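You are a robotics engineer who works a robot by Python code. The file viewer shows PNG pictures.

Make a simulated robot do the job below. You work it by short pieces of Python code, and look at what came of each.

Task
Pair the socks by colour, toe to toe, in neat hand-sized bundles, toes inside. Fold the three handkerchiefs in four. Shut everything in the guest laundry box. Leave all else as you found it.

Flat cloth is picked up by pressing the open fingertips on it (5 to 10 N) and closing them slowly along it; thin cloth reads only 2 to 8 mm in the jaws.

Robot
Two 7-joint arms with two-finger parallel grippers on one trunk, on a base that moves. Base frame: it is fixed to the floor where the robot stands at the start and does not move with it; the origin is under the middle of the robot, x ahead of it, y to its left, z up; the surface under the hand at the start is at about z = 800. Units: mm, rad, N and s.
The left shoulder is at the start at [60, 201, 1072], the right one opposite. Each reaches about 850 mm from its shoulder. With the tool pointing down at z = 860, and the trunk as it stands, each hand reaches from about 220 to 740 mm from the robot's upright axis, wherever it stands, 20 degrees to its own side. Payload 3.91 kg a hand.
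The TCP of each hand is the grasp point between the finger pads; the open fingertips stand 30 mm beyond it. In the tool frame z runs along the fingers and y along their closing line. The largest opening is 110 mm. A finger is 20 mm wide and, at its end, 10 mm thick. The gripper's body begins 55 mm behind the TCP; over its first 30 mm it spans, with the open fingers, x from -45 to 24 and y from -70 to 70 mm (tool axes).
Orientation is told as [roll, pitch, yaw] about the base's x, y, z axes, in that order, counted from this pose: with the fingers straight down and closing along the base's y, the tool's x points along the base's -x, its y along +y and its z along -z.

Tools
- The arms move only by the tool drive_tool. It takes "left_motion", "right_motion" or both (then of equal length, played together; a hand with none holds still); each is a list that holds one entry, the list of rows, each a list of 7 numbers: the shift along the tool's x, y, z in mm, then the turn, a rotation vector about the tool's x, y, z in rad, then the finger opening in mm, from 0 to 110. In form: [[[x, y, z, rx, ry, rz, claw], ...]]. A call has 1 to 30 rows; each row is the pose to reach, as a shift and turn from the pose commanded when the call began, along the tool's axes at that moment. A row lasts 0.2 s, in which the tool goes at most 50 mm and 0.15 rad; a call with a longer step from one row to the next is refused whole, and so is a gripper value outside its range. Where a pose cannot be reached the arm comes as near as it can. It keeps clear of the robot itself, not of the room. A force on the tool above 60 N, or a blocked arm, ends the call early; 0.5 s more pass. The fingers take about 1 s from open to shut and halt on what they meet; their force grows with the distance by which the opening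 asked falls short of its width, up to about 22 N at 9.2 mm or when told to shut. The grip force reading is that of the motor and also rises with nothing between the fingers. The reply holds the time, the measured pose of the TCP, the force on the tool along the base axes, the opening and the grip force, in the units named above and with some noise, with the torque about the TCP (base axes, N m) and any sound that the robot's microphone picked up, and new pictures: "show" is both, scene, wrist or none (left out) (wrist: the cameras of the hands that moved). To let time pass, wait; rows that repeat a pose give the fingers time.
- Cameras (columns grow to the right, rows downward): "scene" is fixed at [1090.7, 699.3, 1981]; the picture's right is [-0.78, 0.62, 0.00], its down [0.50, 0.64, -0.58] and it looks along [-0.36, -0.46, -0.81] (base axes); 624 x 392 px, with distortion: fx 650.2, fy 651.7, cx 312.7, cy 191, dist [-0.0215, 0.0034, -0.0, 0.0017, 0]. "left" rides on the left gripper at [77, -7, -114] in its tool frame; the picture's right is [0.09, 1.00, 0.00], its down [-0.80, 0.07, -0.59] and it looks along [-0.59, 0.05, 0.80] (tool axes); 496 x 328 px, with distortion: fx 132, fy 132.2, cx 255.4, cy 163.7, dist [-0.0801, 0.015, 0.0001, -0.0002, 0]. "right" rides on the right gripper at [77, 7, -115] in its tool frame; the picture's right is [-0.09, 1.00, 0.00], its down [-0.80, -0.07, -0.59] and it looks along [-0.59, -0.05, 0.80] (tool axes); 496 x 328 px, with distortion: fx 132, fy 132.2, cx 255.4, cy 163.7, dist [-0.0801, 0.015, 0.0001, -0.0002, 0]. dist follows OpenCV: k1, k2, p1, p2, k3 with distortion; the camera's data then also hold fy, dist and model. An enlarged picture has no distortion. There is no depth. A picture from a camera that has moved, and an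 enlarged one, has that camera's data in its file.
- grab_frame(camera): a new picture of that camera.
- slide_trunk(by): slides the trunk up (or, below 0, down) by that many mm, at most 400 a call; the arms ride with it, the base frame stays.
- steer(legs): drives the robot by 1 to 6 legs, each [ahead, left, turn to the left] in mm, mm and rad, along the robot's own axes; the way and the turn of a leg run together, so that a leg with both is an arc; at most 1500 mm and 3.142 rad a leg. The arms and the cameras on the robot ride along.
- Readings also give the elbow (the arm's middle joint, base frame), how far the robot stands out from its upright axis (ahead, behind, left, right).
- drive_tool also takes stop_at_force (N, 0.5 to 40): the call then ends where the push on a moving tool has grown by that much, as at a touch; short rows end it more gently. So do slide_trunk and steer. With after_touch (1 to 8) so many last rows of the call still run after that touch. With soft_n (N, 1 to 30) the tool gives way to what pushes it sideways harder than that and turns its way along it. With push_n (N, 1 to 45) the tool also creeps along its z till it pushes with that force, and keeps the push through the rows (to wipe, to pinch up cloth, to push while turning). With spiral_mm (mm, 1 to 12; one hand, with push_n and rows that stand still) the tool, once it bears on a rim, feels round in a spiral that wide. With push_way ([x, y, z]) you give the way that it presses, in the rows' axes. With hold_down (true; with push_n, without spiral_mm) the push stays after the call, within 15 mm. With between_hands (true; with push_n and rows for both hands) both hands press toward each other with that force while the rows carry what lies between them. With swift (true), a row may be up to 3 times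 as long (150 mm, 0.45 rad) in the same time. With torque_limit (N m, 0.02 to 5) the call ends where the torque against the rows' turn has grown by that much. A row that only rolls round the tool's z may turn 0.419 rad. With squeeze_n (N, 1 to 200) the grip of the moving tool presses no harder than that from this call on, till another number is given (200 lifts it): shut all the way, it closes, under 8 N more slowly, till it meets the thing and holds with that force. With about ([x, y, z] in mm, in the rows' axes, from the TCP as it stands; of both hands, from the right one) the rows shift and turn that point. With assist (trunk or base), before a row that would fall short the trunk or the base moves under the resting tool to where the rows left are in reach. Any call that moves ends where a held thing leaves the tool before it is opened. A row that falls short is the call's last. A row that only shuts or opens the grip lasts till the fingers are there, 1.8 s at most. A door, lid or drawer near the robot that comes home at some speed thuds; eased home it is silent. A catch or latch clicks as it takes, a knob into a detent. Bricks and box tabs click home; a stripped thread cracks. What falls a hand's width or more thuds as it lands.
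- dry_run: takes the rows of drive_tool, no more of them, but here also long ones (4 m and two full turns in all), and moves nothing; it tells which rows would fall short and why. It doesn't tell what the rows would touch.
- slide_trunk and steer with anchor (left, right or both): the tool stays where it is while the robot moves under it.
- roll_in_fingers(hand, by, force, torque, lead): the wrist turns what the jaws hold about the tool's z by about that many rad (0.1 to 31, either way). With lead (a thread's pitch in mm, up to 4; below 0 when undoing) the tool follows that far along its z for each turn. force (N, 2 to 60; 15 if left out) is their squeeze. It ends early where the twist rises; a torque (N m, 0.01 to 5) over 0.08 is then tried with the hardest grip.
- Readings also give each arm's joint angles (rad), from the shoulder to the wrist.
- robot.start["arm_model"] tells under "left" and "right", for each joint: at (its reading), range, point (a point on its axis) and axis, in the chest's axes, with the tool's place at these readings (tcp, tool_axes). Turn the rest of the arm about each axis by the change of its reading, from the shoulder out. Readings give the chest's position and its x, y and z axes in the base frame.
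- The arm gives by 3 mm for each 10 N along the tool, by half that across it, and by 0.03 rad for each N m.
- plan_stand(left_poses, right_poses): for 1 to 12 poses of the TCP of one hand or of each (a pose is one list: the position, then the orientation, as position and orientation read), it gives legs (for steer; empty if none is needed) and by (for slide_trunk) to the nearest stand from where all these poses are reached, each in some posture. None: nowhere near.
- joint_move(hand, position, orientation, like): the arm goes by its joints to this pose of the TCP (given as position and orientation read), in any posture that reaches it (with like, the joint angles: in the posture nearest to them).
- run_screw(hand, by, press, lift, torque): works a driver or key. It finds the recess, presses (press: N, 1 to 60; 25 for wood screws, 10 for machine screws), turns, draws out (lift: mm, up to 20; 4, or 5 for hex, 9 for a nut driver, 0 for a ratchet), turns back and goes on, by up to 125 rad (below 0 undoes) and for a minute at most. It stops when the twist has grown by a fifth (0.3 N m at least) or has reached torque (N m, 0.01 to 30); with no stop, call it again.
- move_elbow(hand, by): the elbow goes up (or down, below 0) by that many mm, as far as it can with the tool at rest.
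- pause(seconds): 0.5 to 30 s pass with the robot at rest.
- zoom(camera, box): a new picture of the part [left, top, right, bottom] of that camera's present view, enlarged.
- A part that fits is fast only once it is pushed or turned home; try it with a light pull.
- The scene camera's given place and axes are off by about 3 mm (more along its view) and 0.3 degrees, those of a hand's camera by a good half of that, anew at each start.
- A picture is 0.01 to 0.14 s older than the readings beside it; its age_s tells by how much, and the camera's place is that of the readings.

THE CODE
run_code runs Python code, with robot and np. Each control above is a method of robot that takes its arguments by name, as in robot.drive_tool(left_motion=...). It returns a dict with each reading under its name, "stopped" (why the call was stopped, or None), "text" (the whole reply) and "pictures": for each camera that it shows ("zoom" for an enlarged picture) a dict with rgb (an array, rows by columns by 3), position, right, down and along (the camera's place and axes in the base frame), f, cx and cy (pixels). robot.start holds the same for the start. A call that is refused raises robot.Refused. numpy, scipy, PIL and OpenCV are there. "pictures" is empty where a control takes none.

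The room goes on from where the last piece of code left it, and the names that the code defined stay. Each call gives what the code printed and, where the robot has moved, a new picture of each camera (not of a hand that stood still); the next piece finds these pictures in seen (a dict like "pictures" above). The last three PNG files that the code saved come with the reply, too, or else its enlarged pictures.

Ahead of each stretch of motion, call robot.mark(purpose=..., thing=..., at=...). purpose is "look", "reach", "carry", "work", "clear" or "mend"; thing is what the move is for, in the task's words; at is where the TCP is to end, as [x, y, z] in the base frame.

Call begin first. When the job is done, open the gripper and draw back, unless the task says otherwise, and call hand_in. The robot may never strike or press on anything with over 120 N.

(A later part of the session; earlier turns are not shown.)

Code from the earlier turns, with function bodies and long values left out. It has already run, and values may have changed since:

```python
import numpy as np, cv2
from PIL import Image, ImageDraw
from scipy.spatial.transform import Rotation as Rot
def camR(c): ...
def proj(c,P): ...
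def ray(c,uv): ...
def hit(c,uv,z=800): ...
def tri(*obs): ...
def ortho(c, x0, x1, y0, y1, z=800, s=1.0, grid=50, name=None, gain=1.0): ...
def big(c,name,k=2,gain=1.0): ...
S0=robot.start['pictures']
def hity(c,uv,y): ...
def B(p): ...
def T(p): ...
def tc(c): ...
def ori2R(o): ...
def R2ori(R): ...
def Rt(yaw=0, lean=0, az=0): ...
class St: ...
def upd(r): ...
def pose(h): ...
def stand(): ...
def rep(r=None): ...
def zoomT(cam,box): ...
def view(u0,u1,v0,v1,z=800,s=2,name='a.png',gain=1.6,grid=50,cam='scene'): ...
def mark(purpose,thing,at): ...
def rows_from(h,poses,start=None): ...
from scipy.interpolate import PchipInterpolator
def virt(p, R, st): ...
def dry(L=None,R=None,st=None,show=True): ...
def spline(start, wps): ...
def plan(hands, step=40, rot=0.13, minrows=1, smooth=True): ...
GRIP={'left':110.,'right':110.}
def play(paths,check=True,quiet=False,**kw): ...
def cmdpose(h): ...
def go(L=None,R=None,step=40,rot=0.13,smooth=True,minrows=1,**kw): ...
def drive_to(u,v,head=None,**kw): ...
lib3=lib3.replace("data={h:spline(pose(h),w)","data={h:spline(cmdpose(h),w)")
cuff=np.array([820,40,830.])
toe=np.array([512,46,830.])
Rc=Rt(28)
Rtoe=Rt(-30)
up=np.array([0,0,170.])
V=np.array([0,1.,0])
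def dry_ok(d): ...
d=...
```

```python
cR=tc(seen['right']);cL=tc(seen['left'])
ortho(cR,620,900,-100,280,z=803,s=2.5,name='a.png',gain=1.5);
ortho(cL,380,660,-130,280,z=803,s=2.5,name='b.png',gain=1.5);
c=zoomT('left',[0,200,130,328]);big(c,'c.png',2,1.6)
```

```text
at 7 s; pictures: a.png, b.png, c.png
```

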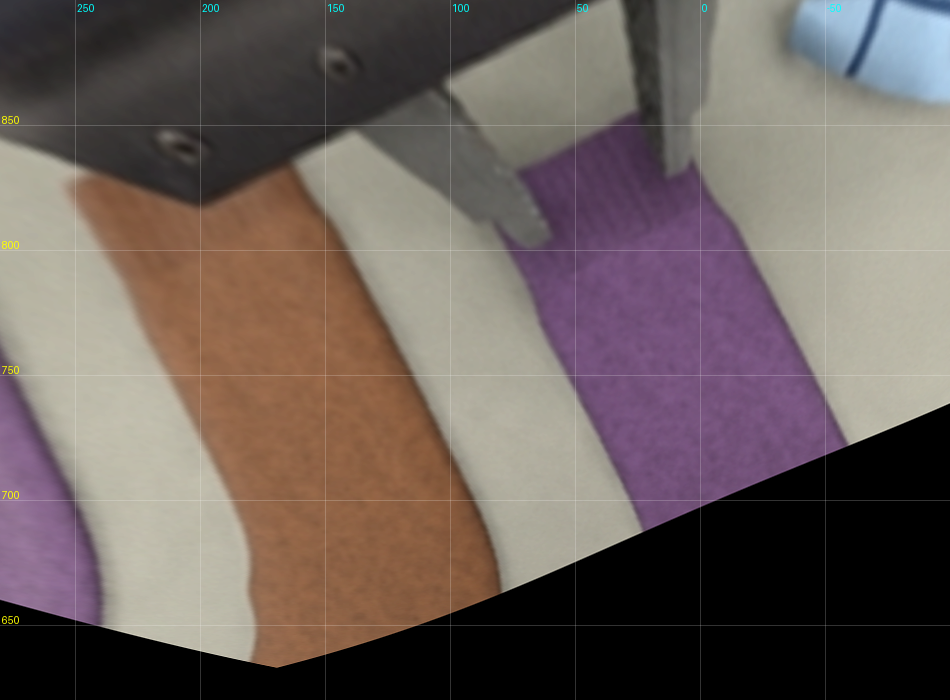

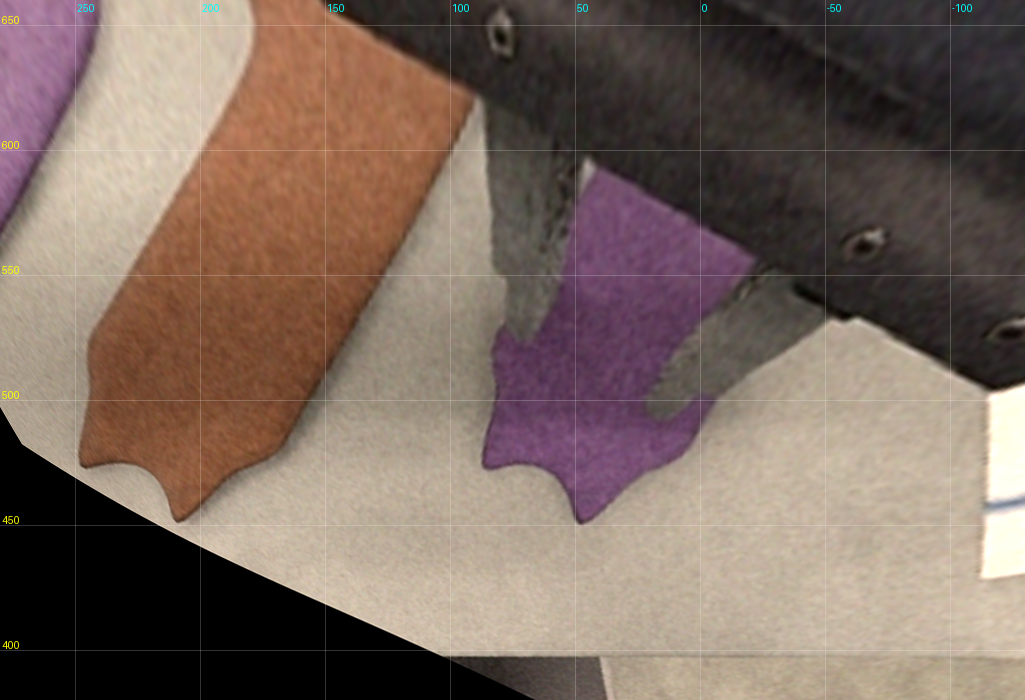

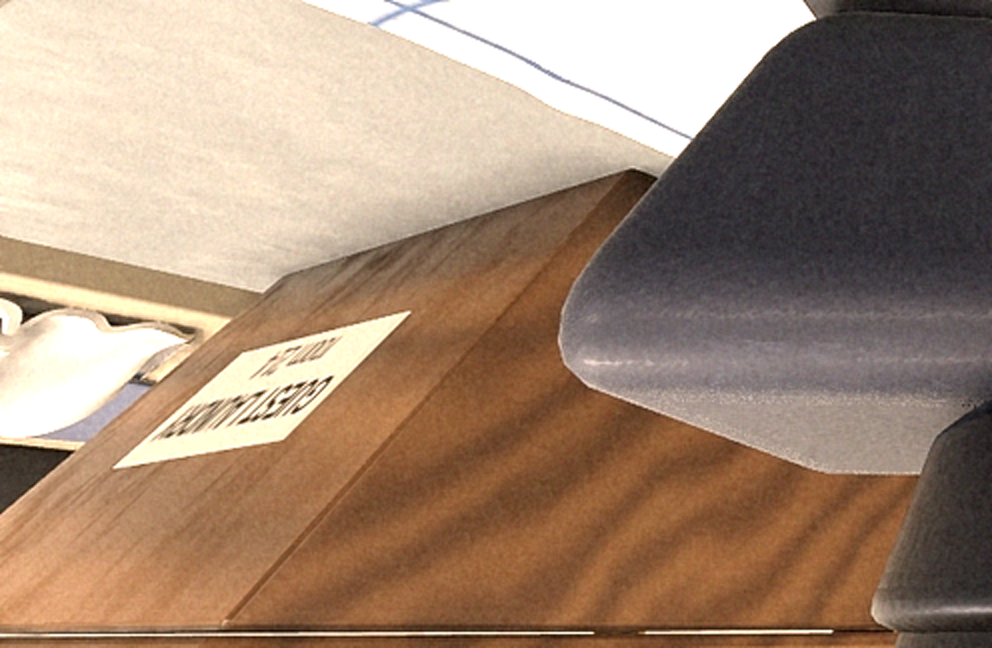

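```python
def pinch(hands,down=10,n=7,wait=4,dw=6,end=0,**kw):
    args={}
    w0=max(GRIP[h] for h in hands)
    k=int(np.ceil((w0-end)/dw))
    for h in hands:
        w=GRIP[h]
        rows=[[0,0,down,0,0,0,w]]*wait+[[0,0,down,0,0,0,float(x)] for x in np.linspace(w,end,k+1)[1:]]
        args[h+'_motion']=[rows]
    r=upd(robot.drive_tool(**args,push_n=n,**kw))
    for h in hands: GRIP[h]=end
    rep(r);return r
mark('reach','purple sock',cuff)
r=pinch(['left','right'],down=11,wait=5)
print(r['text'])
```

```text
t 21.2 stopped None stand [170.267 122.95    0.194] chest z 1072.0
  left [511.4  45.  832.1] z [-0.  0. -1.] yaw -30.0 F [0.4 0.9 7.1] w 3.5 g 21.8 elb [ 425.  215. 1285.]
  right [819.5  40.2 831.9] z [ 0. -0. -1.] yaw 28.0 F [-1.7 -0.3  8.2] w 3.5 g 22.0 elb [ 574.  -44. 1214.]
  >> left joints allow a turn about the tool's z of: [4.014, -3.491] | right joints allow a turn about the tool's z of: [3.491, -3.142]
t: 21.2
left_position: [510.6, -53.4, 832.1]
left_orientation: [0.003, 0.003, -0.716]
left_force: [0.6, 0.8, 7.1]
left_mean force: [-0.04, -0.48, 6.73]
left_moment: [0.01, 0.03, 0.0]
left_gripper_width: 3.5
left_grip_force: 21.8
left_joint angles: [-0.824, 1.129, 0.073, 1.689, -0.492, 0.66, 0.588]
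left_elbow: [458.0, 130.0, 1285.0]
right_position: [812.1, -116.9, 831.9]
right_orientation: [-0.002, -0.002, 0.297]
right_force: [-1.7, 0.0, 8.2]
right_mean force: [0.25, 0.31, 6.81]
right_moment: [0.0, 0.07, 0.0]
right_gripper_width: 3.5
right_grip_force: 22.0
right_joint angles: [-0.033, 1.119, -0.127, 1.066, -0.29, 0.967, -0.152]
right_elbow: [555.0, -153.0, 1214.0]
left joints allow a turn about the tool's z of: [4.014, -3.491]
right joints allow a turn about the tool's z of: [3.491, -3.142]
trunk travel left (down, up): [-516.0, 74.0]
robot x, y, heading: [190.6, 88.2, 0.002]
stands out: [670.0, 290.0, 300.0, 300.0]
chest position: [192.5, 88.5, 1072.0]
chest axes: [[1.0, 0.0017, -0.0015], [-0.0017, 1.0, 0.0006], [0.0015, -0.0006, 1.0]]
at 21 s; pictures: scene, right, left
```

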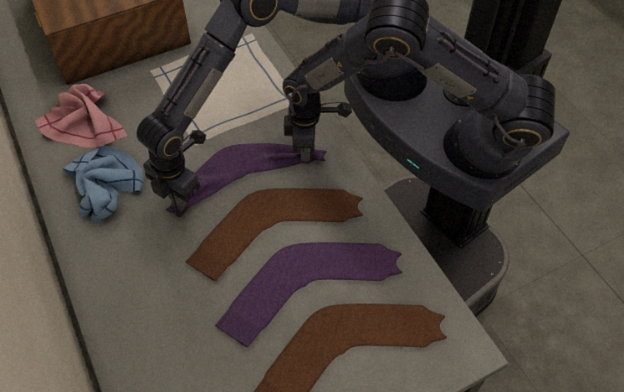

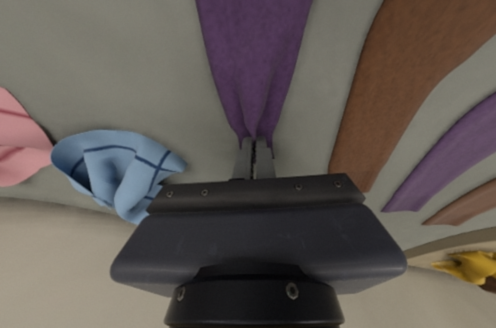

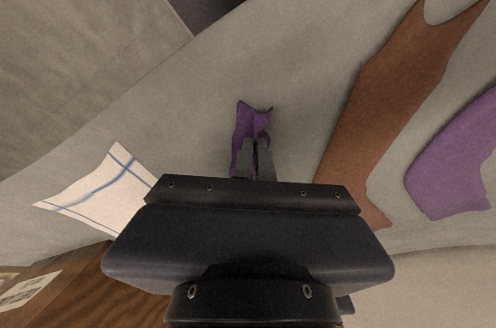

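```python
mark('carry','purple sock',cuff+[0,319,5])
r=go(L=[(toe+[2,0,110],Rtoe,0),(toe+[3,45,175],Rtoe,0)],R=[(cuff+[-2,0,110],Rc,0),(cuff+[-3,45,175],Rc,0)],step=28)
c=zoomT('scene',[120,40,380,260]);big(c,'a.png',2,1.8)
```

```text
t 23.1 stopped None stand [170.267 122.95    0.194] chest z 1072.0
  left [ 514.4   92.3 1004. ] z [ 0. -0. -1.] yaw -30.1 F [ 0.5 -0.  -0.3] w 3.5 g 22.0 elb [ 355.  313. 1367.]
  right [ 817.    84.4 1004. ] z [-0.01  0.   -1.  ] yaw 28.0 F [-0.2  0.1  0.1] w 3.5 g 21.8 elb [ 534.  -31. 1279.]
  >> left joints allow a turn about the tool's z of: [4.014, -3.316] | right joints allow a turn about the tool's z of: [2.094, -3.142]
at 24 s; pictures: scene, right, left, a.png
```

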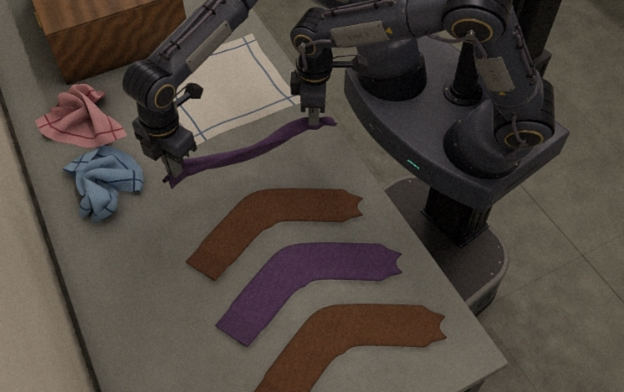

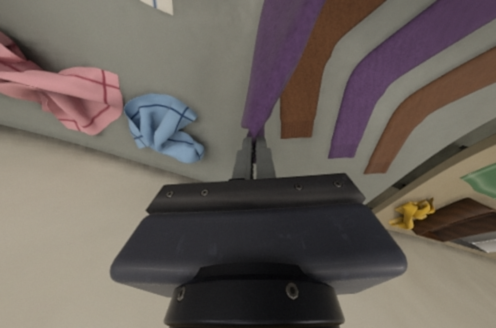

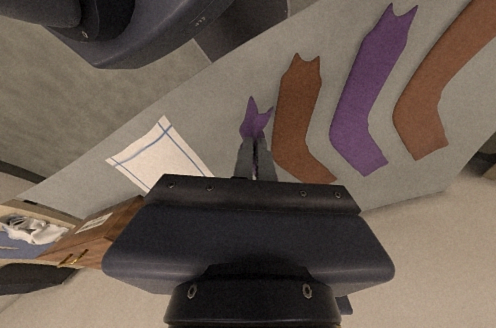

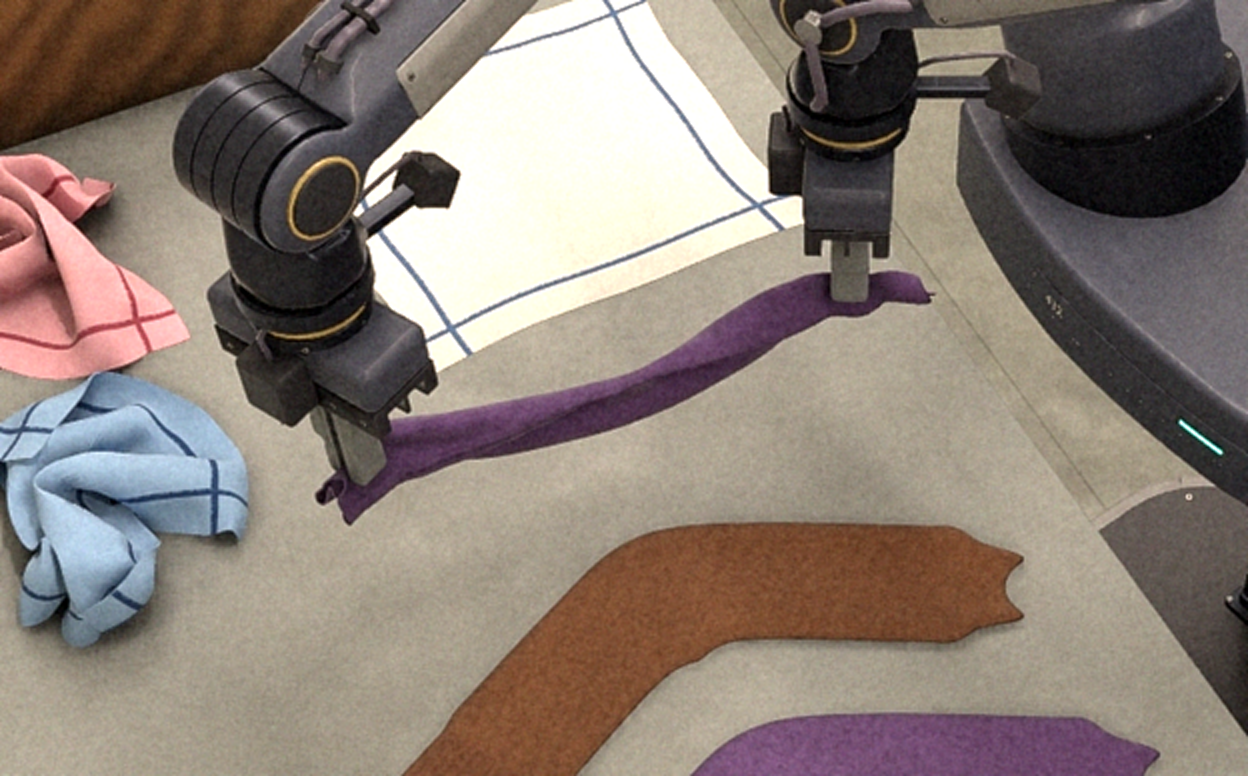

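```python
cr=zoomT('right',[190,0,400,150]);big(cr,'a.png',2,1.6)
cl=zoomT('left',[0,190,170,300]);big(cl,'b.png',2,1.6)
# heel edge of the hanging sock in the scene picture: candidates
for uv in [(600,381),(580,440)]:
    print(uv,[hit(c,np.array(uv)/2,z).round() for z in (860,880,900,920,940)])
```

```text
(600, 381) [array([650.,   2., 860.]), array([655.,  18., 880.]), array([660.,  34., 900.]), array([665.,  50., 920.]), array([671.,  66., 940.])]
(580, 440) [array([680.,  40., 860.]), array([685.,  55., 880.]), array([689.,  70., 900.]), array([694.,  86., 920.]), array([699., 101., 940.])]
at 24 s; pictures: a.png, b.png
```

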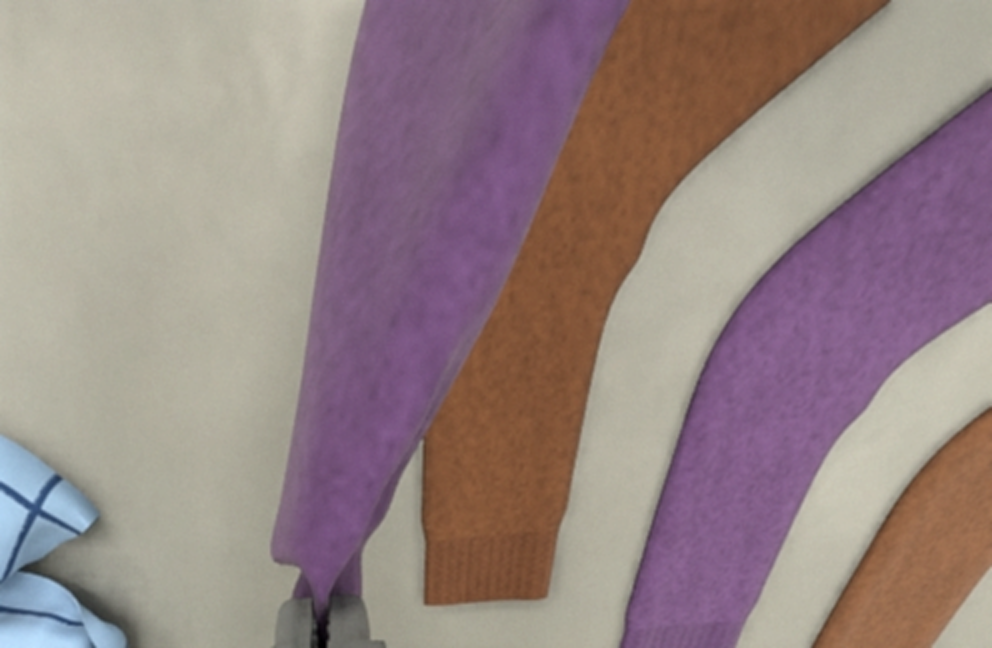

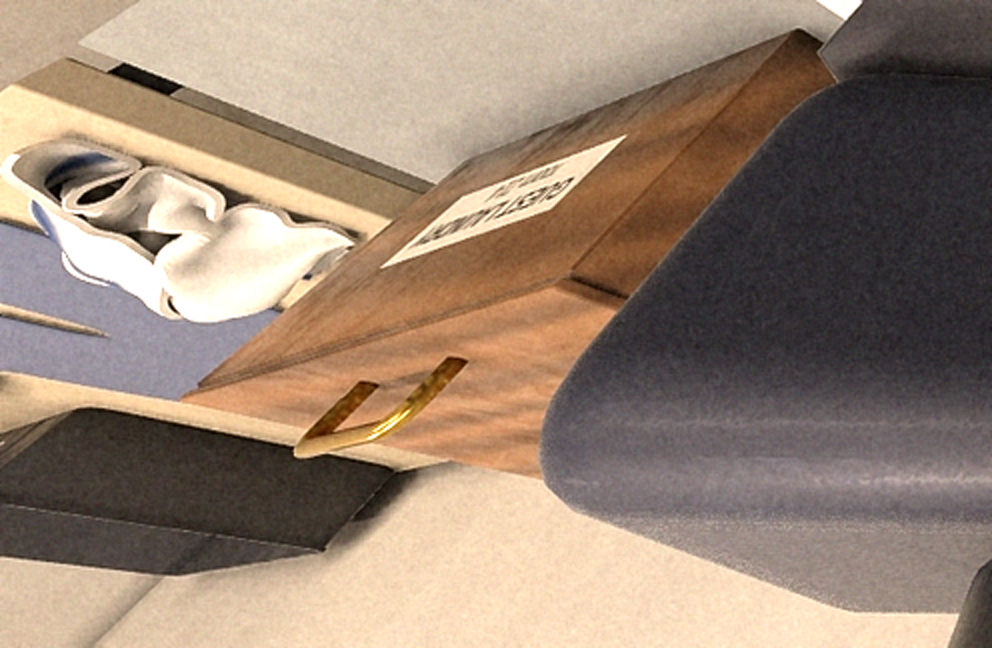

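```python
cbox1=cl
drive_to(170,285)
def lay(toe,cuff):
    offs=[(-52,135),(-48,102),(-17,66),(-3,28),(0,7)]
    return go(L=[(toe+[3 if dz>60 else 0,dv,dz],Rtoe,0) for dv,dz in offs],R=[(cuff+[-3 if dz>60 else 0,dv,dz],Rc,0) for dv,dz in offs],step=[22,14,14,14,10])
r=lay(toe+319*V+[-0.5,-1,0],cuff+319*V)
```

```text
t 25.4 stopped None stand [1.68789e+02 2.85148e+02 1.94000e-01] chest z 1072.0
  left [ 514.5  255.6 1004.1] z [ 0. -0. -1.] yaw -30.0 F [ 0.3  0.1 -0.3] w 3.5 g 22.6 elb [ 355.  475. 1367.]
  right [ 817.3  247.7 1003.8] z [-0.01  0.   -1.  ] yaw 28.1 F [-0.   0.2  0. ] w 3.5 g 22.1 elb [ 534.  132. 1279.]
t 30.3 stopped None stand [1.68770e+02 2.85247e+02 1.94000e-01] chest z 1072.0
  left [511.7 363.9 837. ] z [ 0.  0. -1.] yaw -30.0 F [0.1 0.2 0.9] w 3.5 g 21.6 elb [ 420.  477. 1320.]
  right [819.6 358.8 836.7] z [ 0. -0. -1.] yaw 28.0 F [0.1 0.3 1.1] w 3.5 g 21.9 elb [ 572.  213. 1170.]
  >> left joints allow a turn about the tool's z of: [3.84, -4.189] | right joints allow a turn about the tool's z of: [3.142, -3.142]
at 31 s; pictures: scene, right, left
```

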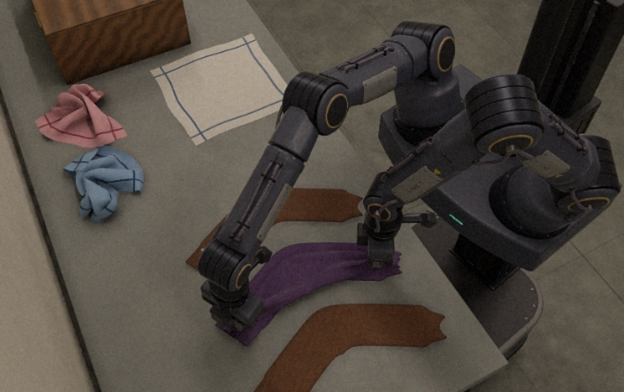

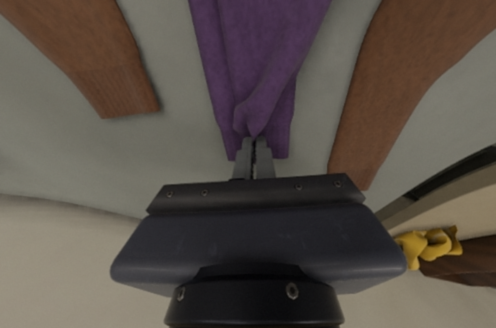

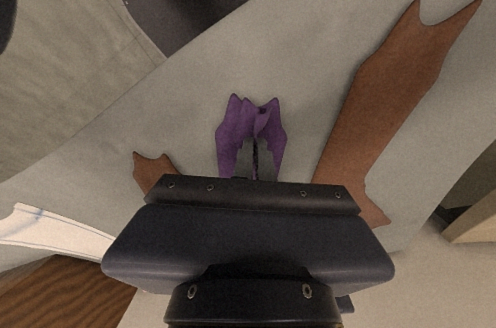

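```python
cz,raw=view(420,900,180,480,z=806,s=2,gain=2.0)
cr=zoomT('right',[150,0,370,170]);big(cr,'b.png',2,1.8)
```

```text
at 31 s; pictures: a.png, b.png
```

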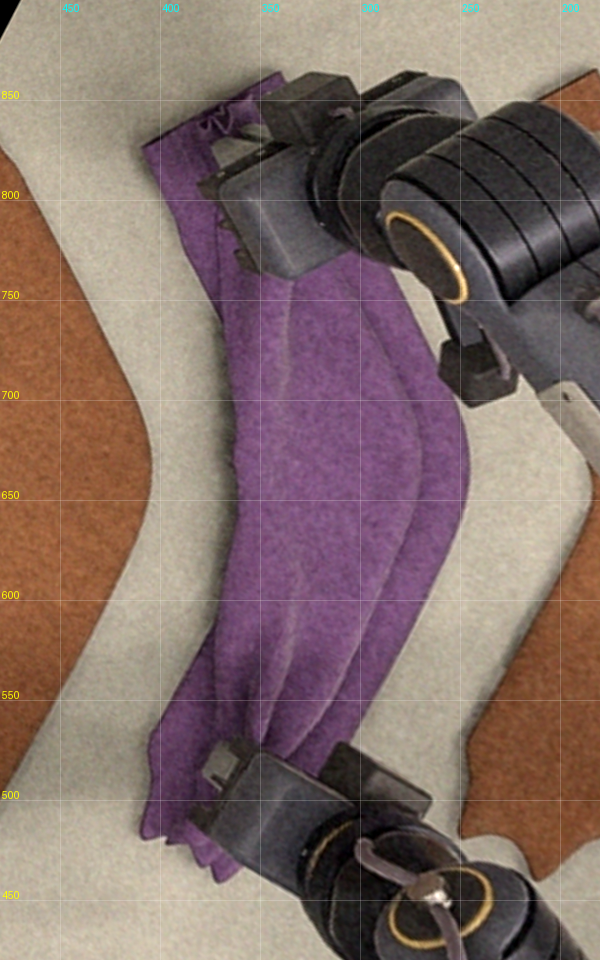

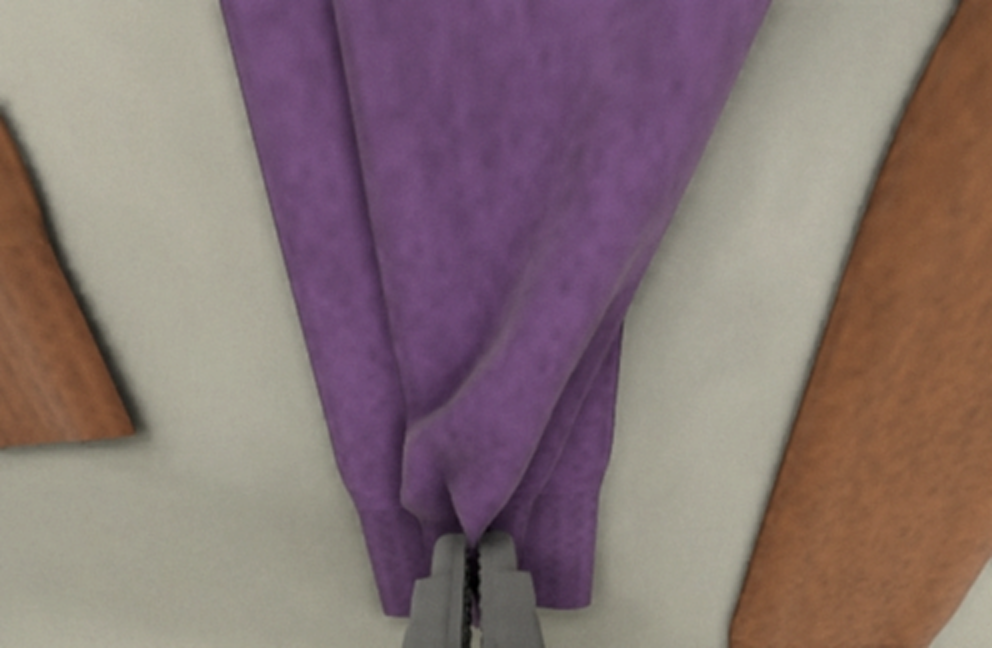

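```python
import glob
fs=sorted(glob.glob('pics/*'));print(fs)
```

```text
['pics/000_left.json', 'pics/000_left.png', 'pics/000_right.json', 'pics/000_right.png', 'pics/000_scene.json', 'pics/000_scene.png', 'pics/001_left.json', 'pics/001_left.png', 'pics/001_right.json', 'pics/001_right.png', 'pics/001_scene.json', 'pics/001_scene.png', 'pics/002_zoom.json', 'pics/002_zoom.png', 'pics/003_zoom.json', 'pics/003_zoom.png', 'pics/004_zoom.json', 'pics/004_zoom.png', 'pics/005_zoom.json', 'pics/005_zoom.png', 'pics/006_zoom.json', 'pics/006_zoom.png', 'pics/007_zoom.json', 'pics/007_zoom.png', 'pics/008_zoom.json', 'pics/008_zoom.png', 'pics/010_left.json', 'pics/010_left.png', 'pics/010_right.json', 'pics/010_right.png', 'pics/010_scene.json', 'pics/010_scene.png', 'pics/011_zoom.json', 'pics/011_zoom.png', 'pics/012_zoom.json', 'pics/012_zoom.png', 'pics/013_zoom.json', 'pics/013_zoom.png', 'pics/014_zoom.json', 'pics/014_zoom.png', 'pics/015_zoom.json', 'pics/015_zoom.png', 'pics/017_left.json', 'pics/017_left.png', 'pics/017_right.json', 'pics/017_right.png', 'pics/017_scene.json', 'pics/017_scene.png', 'pics/023_left.json', 'pics/023_left.png', 'pics/023_right.json', 'pics/023_right.png', 'pics/023_scene.json', 'pics/023_scene.png', 'pics/024_scene.json', 'pics/024_scene.png', 'pics/027_left.json', 'pics/027_left.png', 'pics/027_right.json', 'pics/027_right.png', 'pics/027_scene.json', 'pics/027_scene.png', 'pics/028_zoom.json', 'pics/028_zoom.png', 'pics/030_left.json', 'pics/030_left.png', 'pics/030_right.json', 'pics/030_right.png', 'pics/030_scene.json', 'pics/030_scene.png', 'pics/033_zoom.json', 'pics/033_zoom.png', 'pics/034_left.json', 'pics/034_left.png', 'pics/034_right.json', 'pics/034_right.png', 'pics/034_scene.json', 'pics/034_scene.png', 'pics/035_zoom.json',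 'pics/035_zoom.png', 'pics/036_zoom.json', 'pics/036_zoom.png', 'pics/037_scene.json', 'pics/037_scene.png', 'pics/040_left.json', 'pics/040_left.png', 'pics/040_right.json', 'pics/040_right.png', 'pics/040_scene.json', 'pics/040_scene.png', 'pics/041_zoom.json', 'pics/041_zoom.png', 'pics/042_zoom.json', 'pics/042_zoom.png']
at 31 s; pictures: none, as the robot has not moved
```

```python
def oldscene(n):
    d=tc(S0['scene']);d['rgb']=np.array(Image.open(f'pics/{n:03d}_scene.png').convert('RGB'));return d
ortho(oldscene(34),420,900,-140,200,z=803,s=2,name='a.png',gain=2);
ortho(oldscene(30),420,900,-140,200,z=803,s=2,name='b.png',gain=2);
ortho(oldscene(37),420,900,60,400,z=880,s=2,name='c.png',gain=2);
```

```text
at 31 s; pictures: a.png, b.png, c.png
```

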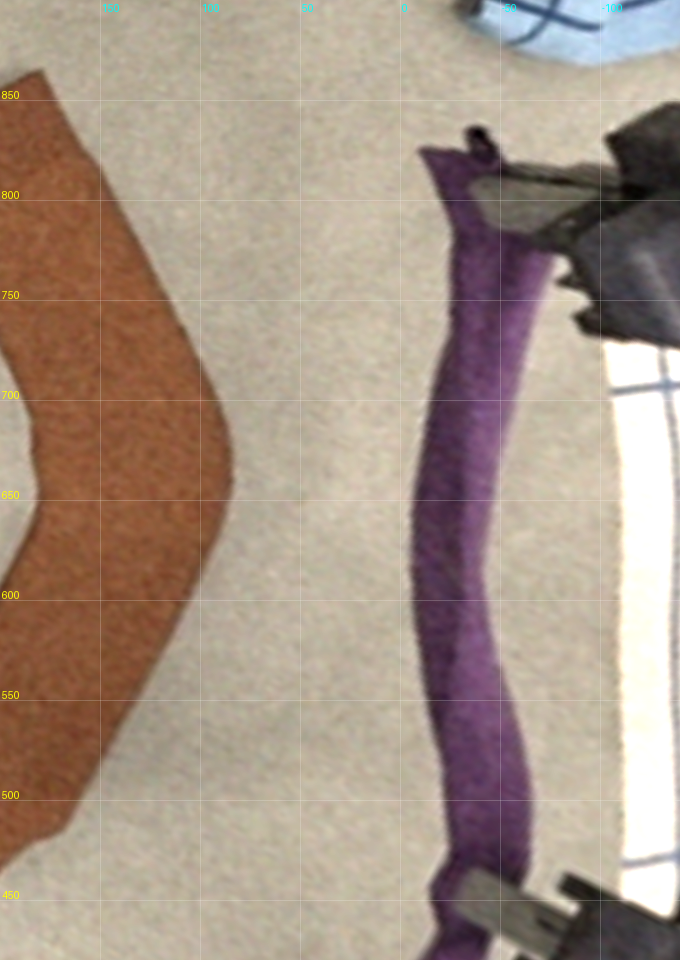

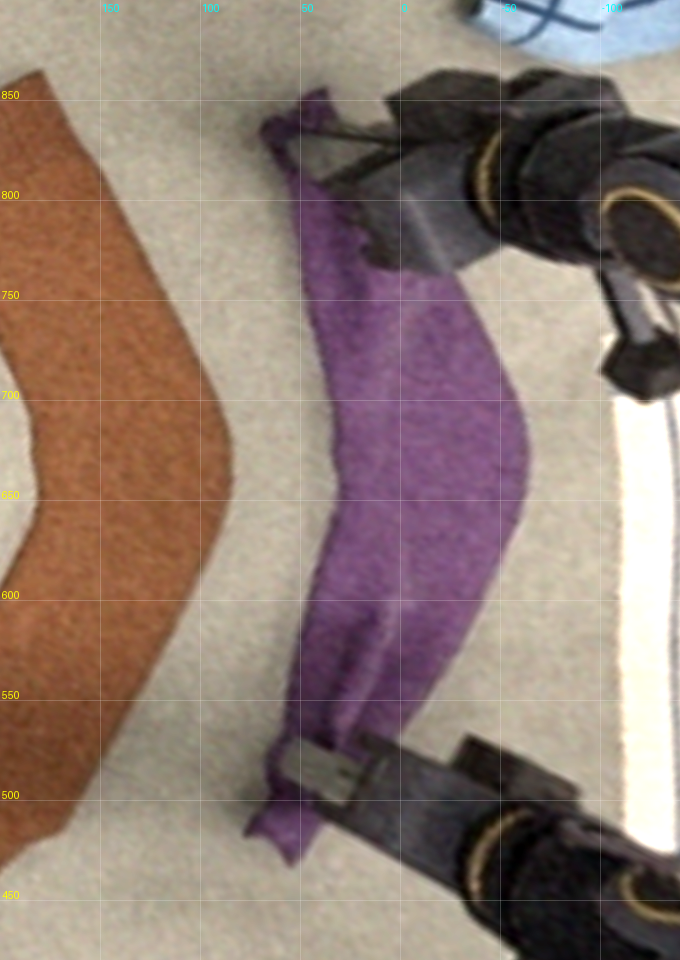

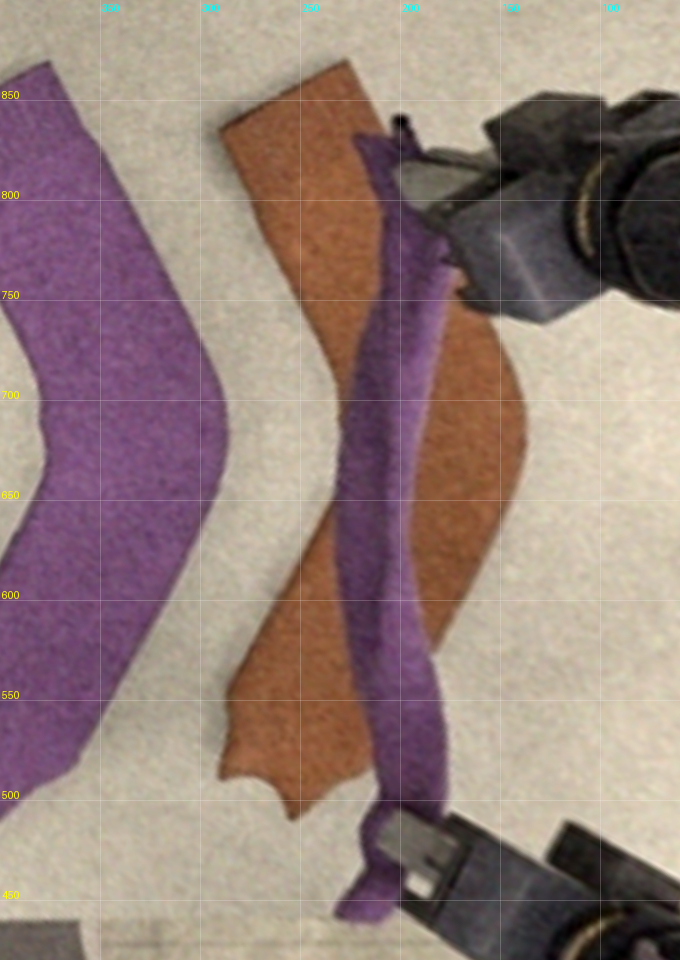

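```python
def spread(hands,to=45,n=3,k=3,**kw):
    args={h+'_motion':[[[0,0,0,0,0,0,GRIP[h]]]*2+[[0,0,0,0,0,0,float(x)] for x in np.linspace(0,to,k+1)[1:]]] for h in hands}
    r=upd(robot.drive_tool(**args,push_n=n,**kw))
    for h in hands: GRIP[h]=to
    rep(r);return r
mark('clear','purple sock',cuff+319*V)
r=spread(['left','right'],to=46)
cz,raw=view(420,900,180,480,z=806,s=2,gain=2.0)
```

```text
t 37.1 stopped None stand [1.68770e+02 2.85247e+02 1.94000e-01] chest z 1072.0
  left [512.1 363.7 834.8] z [ 0. -0. -1.] yaw -30.0 F [ 0.6 -0.6  2.7] w 46.2 g 0.0 elb [ 422.  477. 1318.]
  right [819.7 358.4 833.7] z [-0. -0. -1.] yaw 28.0 F [-0.3  0.1  3. ] w 46.2 g 0.0 elb [ 572.  214. 1167.]
  >> left joints allow a turn about the tool's z of: [3.84, -4.189] | right joints allow a turn about the tool's z of: [3.142, -3.142]
at 38 s; pictures: scene, right, left, a.png
```

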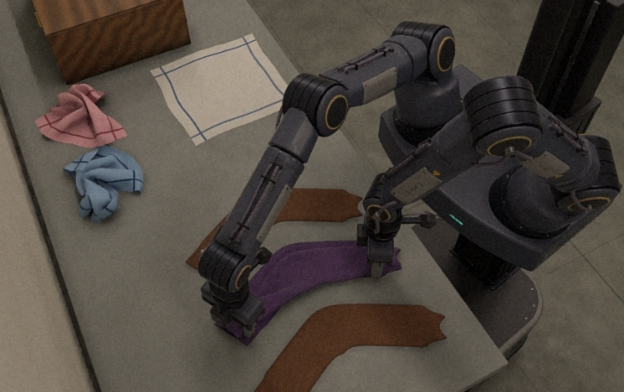

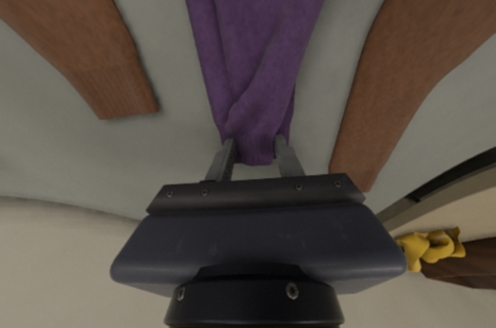

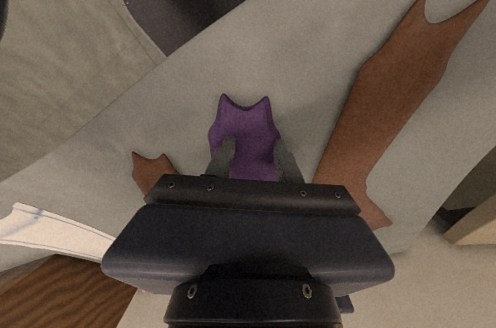

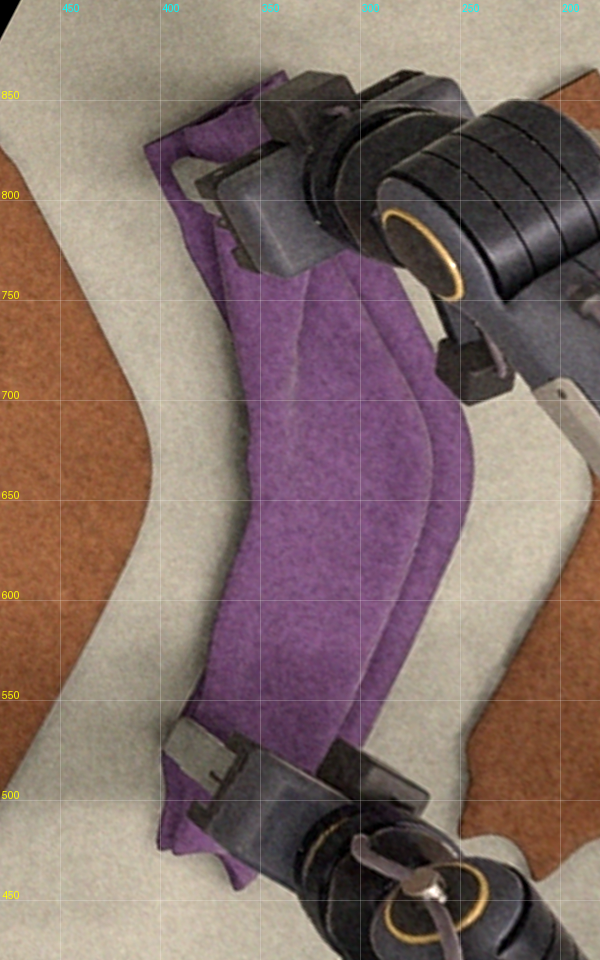

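```python
cL=zoomT('left',[180,60,330,190]);cR=zoomT('right',[170,20,340,190])
ortho(cL,420,580,290,450,z=806,s=4,name='a.png',gain=2,grid=20);
ortho(cR,720,900,270,450,z=806,s=4,name='b.png',gain=2,grid=20);
```

```text
at 38 s; pictures: a.png, b.png
```

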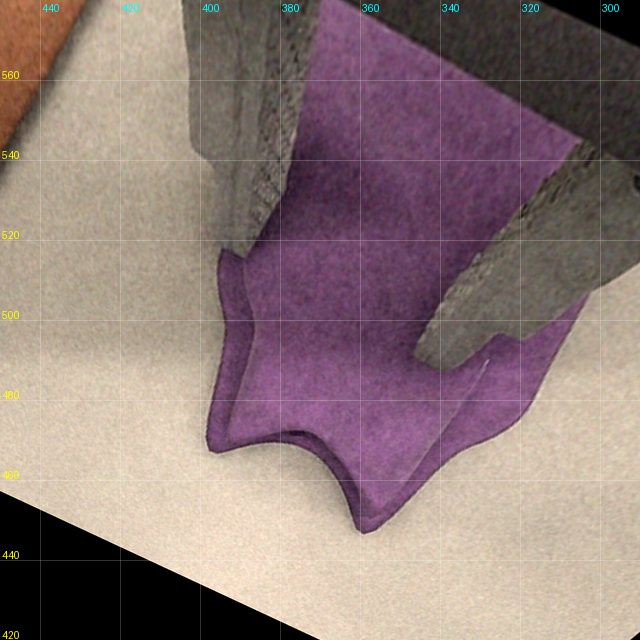

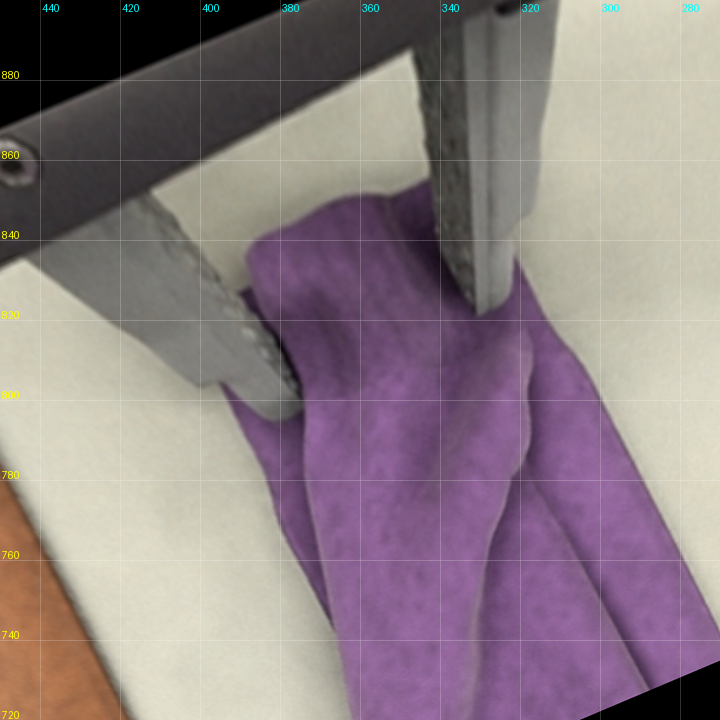

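```python
def az(a): return np.array([np.cos(np.radians(a)),np.sin(np.radians(a)),0])
Z=np.array([0,0,1.])
tp=np.array([470,372,830.])+19*az(-29)
pl=pose('left')[0];pr=pose('right')[0]
mark('reach','purple socks, toes',tp)
r=go(L=[(pl+22*Z,Rt(-32),46),(tp+[3,0,32],Rt(-112),44),(tp+12*Z,Rt(-119),44)],
     R=[(pr+30*Z,Rt(28),50),(np.array([815,150,925.]),Rt(108),44),(np.array([812,130,925.]),Rt(118),44)],step=[20,40,20],rot=0.14)
cz,raw=view(420,900,180,480,z=806,s=2,gain=2.0)
cL=zoomT('left',[170,50,340,190]);ortho(cL,420,580,290,450,z=806,s=4,name='b.png',gain=2,grid=20);
```

```text
t 41.9 stopped None stand [1.68770e+02 2.85247e+02 1.94000e-01] chest z 1072.0
  left [486.4 362.1 841. ] z [-0.    0.01 -1.  ] yaw -118.9 F [-0.2 -0.1  0.1] w 43.4 g 0.0 elb [ 435.  534. 1302.]
  right [812.1 129.  923.6] z [-0.    0.01 -1.  ] yaw 117.8 F [-0.1 -0.  -0.1] w 43.4 g 0.0 elb [ 542.   32. 1259.]
  >> left joints allow a turn about the tool's z of: [2.443, -5.585] | right joints allow a turn about the tool's z of: [5.411, -1.396]
at 42 s; pictures: scene, right, left, a.png, b.png
```

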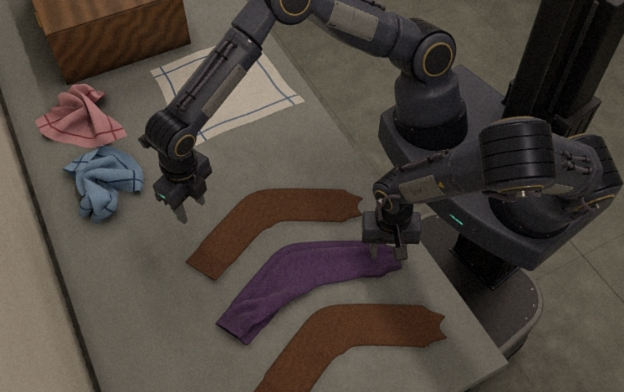

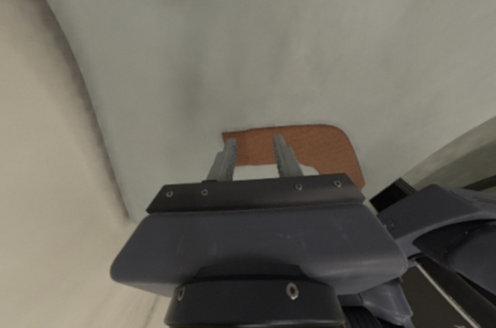

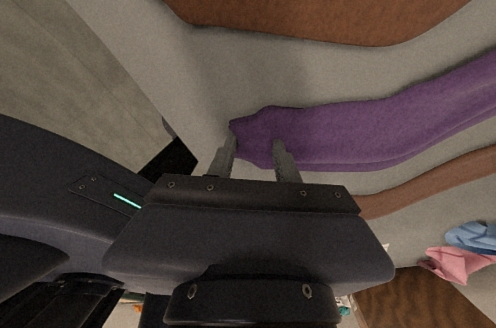

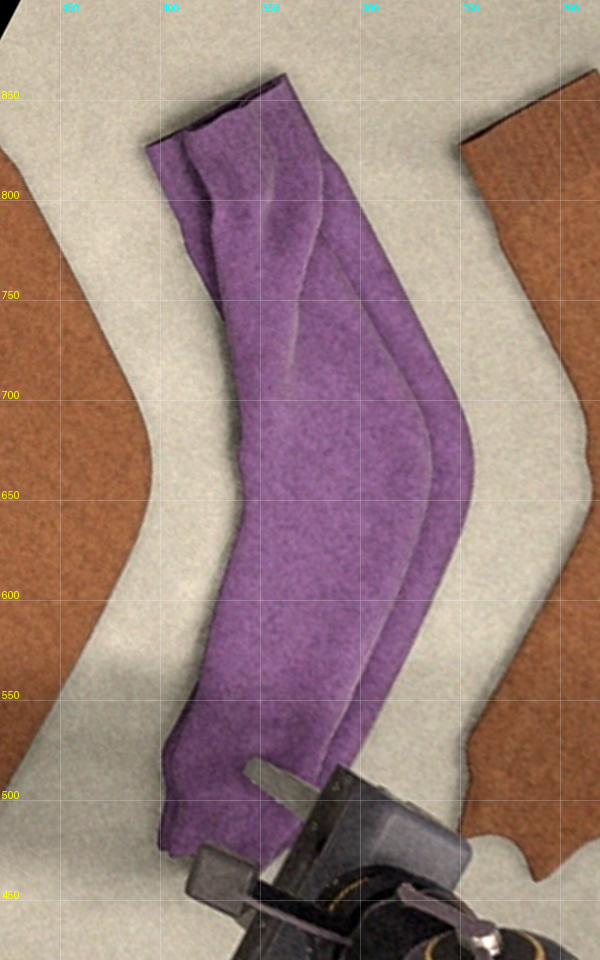

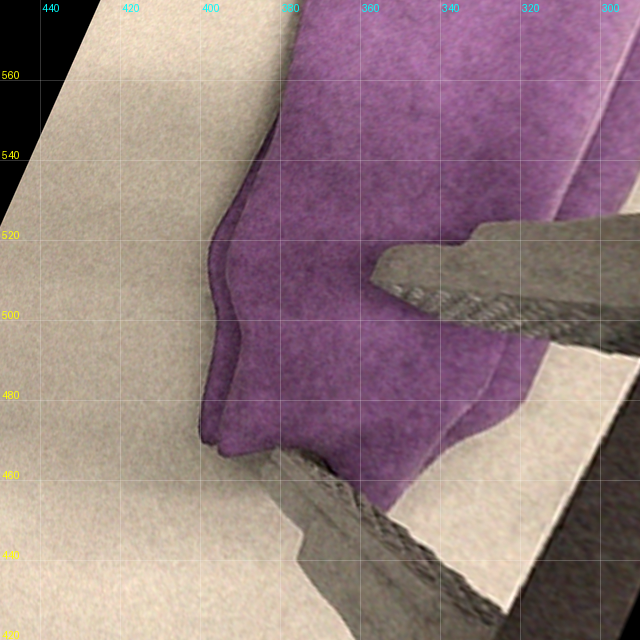

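```python
r=pinch(['left'],down=6,wait=4,dw=9)
cL=zoomT('left',[190,70,330,190]);big(cL,'a.png',2,2)
```

```text
t 49.7 stopped None stand [1.68770e+02 2.85247e+02 1.94000e-01] chest z 1072.0
  left [487.3 361.3 833.9] z [ 0.   -0.01 -1.  ] yaw -119.0 F [ 0.4 -1.   6.8] w 8.8 g 4.0 elb [ 440.  532. 1298.]
  right [812.  129.7 923.9] z [ 0.    0.01 -1.  ] yaw 117.8 F [-0.   0.1 -0.2] w 43.4 g 0.1 elb [ 542.   33. 1259.]
  >> left joints allow a turn about the tool's z of: [2.443, -5.76]
at 50 s; pictures: scene, left, a.png
```

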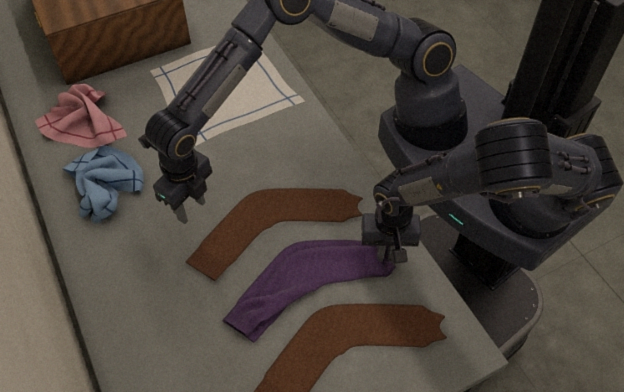

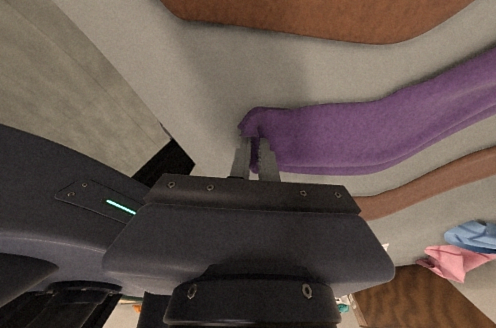

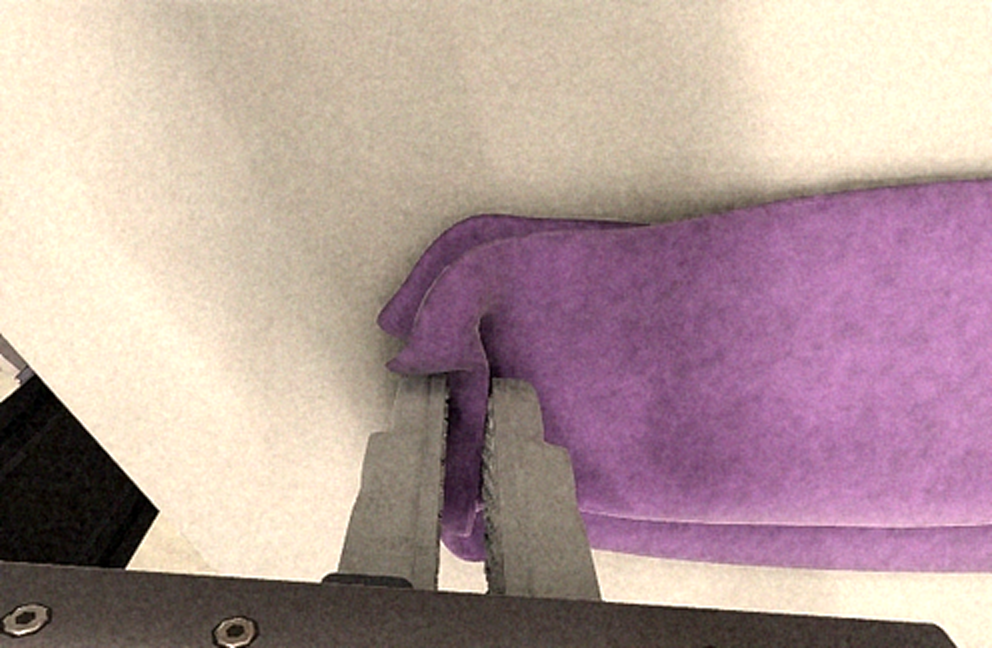

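```python
cz,raw=view(420,900,180,480,z=806,s=2,gain=2.0)
g=robot.grab_frame(camera='left');print({k:v for k,v in g.items() if k!='pictures'})
print(open('now.json').read()[:1500])
```

```text
{'stopped': None, 'text': 'taken', 'taken': ''}
{"scene": "pics/055_scene", "right": "pics/055_right", "left": "pics/055_left"}
at 50 s; pictures: a.png
```

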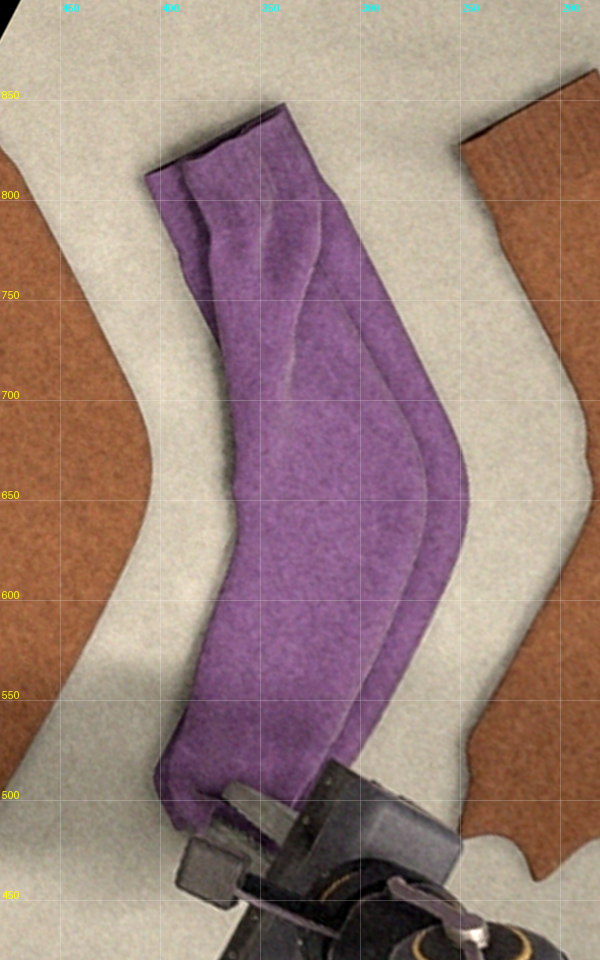

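```python
def arc(p0,p1,h,R0_,R1_,n=8,w=0,a0=0.0):
    p0=np.asarray(p0,float);p1=np.asarray(p1,float);rv=Rot.from_matrix(R0_.T@R1_).as_rotvec();out=[]
    for k in range(1,n+1):
        a=np.pi*k/n
        f=(1-np.cos(a))/2*0.7+0.3*k/n
        out.append((p0+(p1-p0)*f+Z*h*np.sin(a),R0_@Rot.from_rotvec(rv*k/n).as_matrix(),w))
    return out
p0,Ra,_=pose('left');p1=np.array([743,335,852.])
mark('work','purple socks',p1)
r=go(L=arc(p0,p1,100,Ra,Rt(-66)),step=20)
cz,raw=view(520,900,180,480,z=815,s=2.5,gain=2.0)
cL=zoomT('left',[60,0,400,200]);big(cL,'b.png',2,2)
```

```text
t 53.8 stopped None stand [1.68770e+02 2.85247e+02 1.94000e-01] chest z 1072.0
  left [742.6 335.1 850.3] z [-0.01  0.01 -1.  ] yaw -66.1 F [-0.4  0.2  0.9] w 4.5 g 20.2 elb [ 504.  482. 1196.]
  right [812.1 129.6 923.8] z [ 0.    0.01 -1.  ] yaw 117.8 F [0.  0.4 0.2] w 43.4 g 0.1 elb [ 541.   33. 1260.]
  >> left joints allow a turn about the tool's z of: [2.618, -4.189]
at 56 s; pictures: scene, left, a.png, b.png
```

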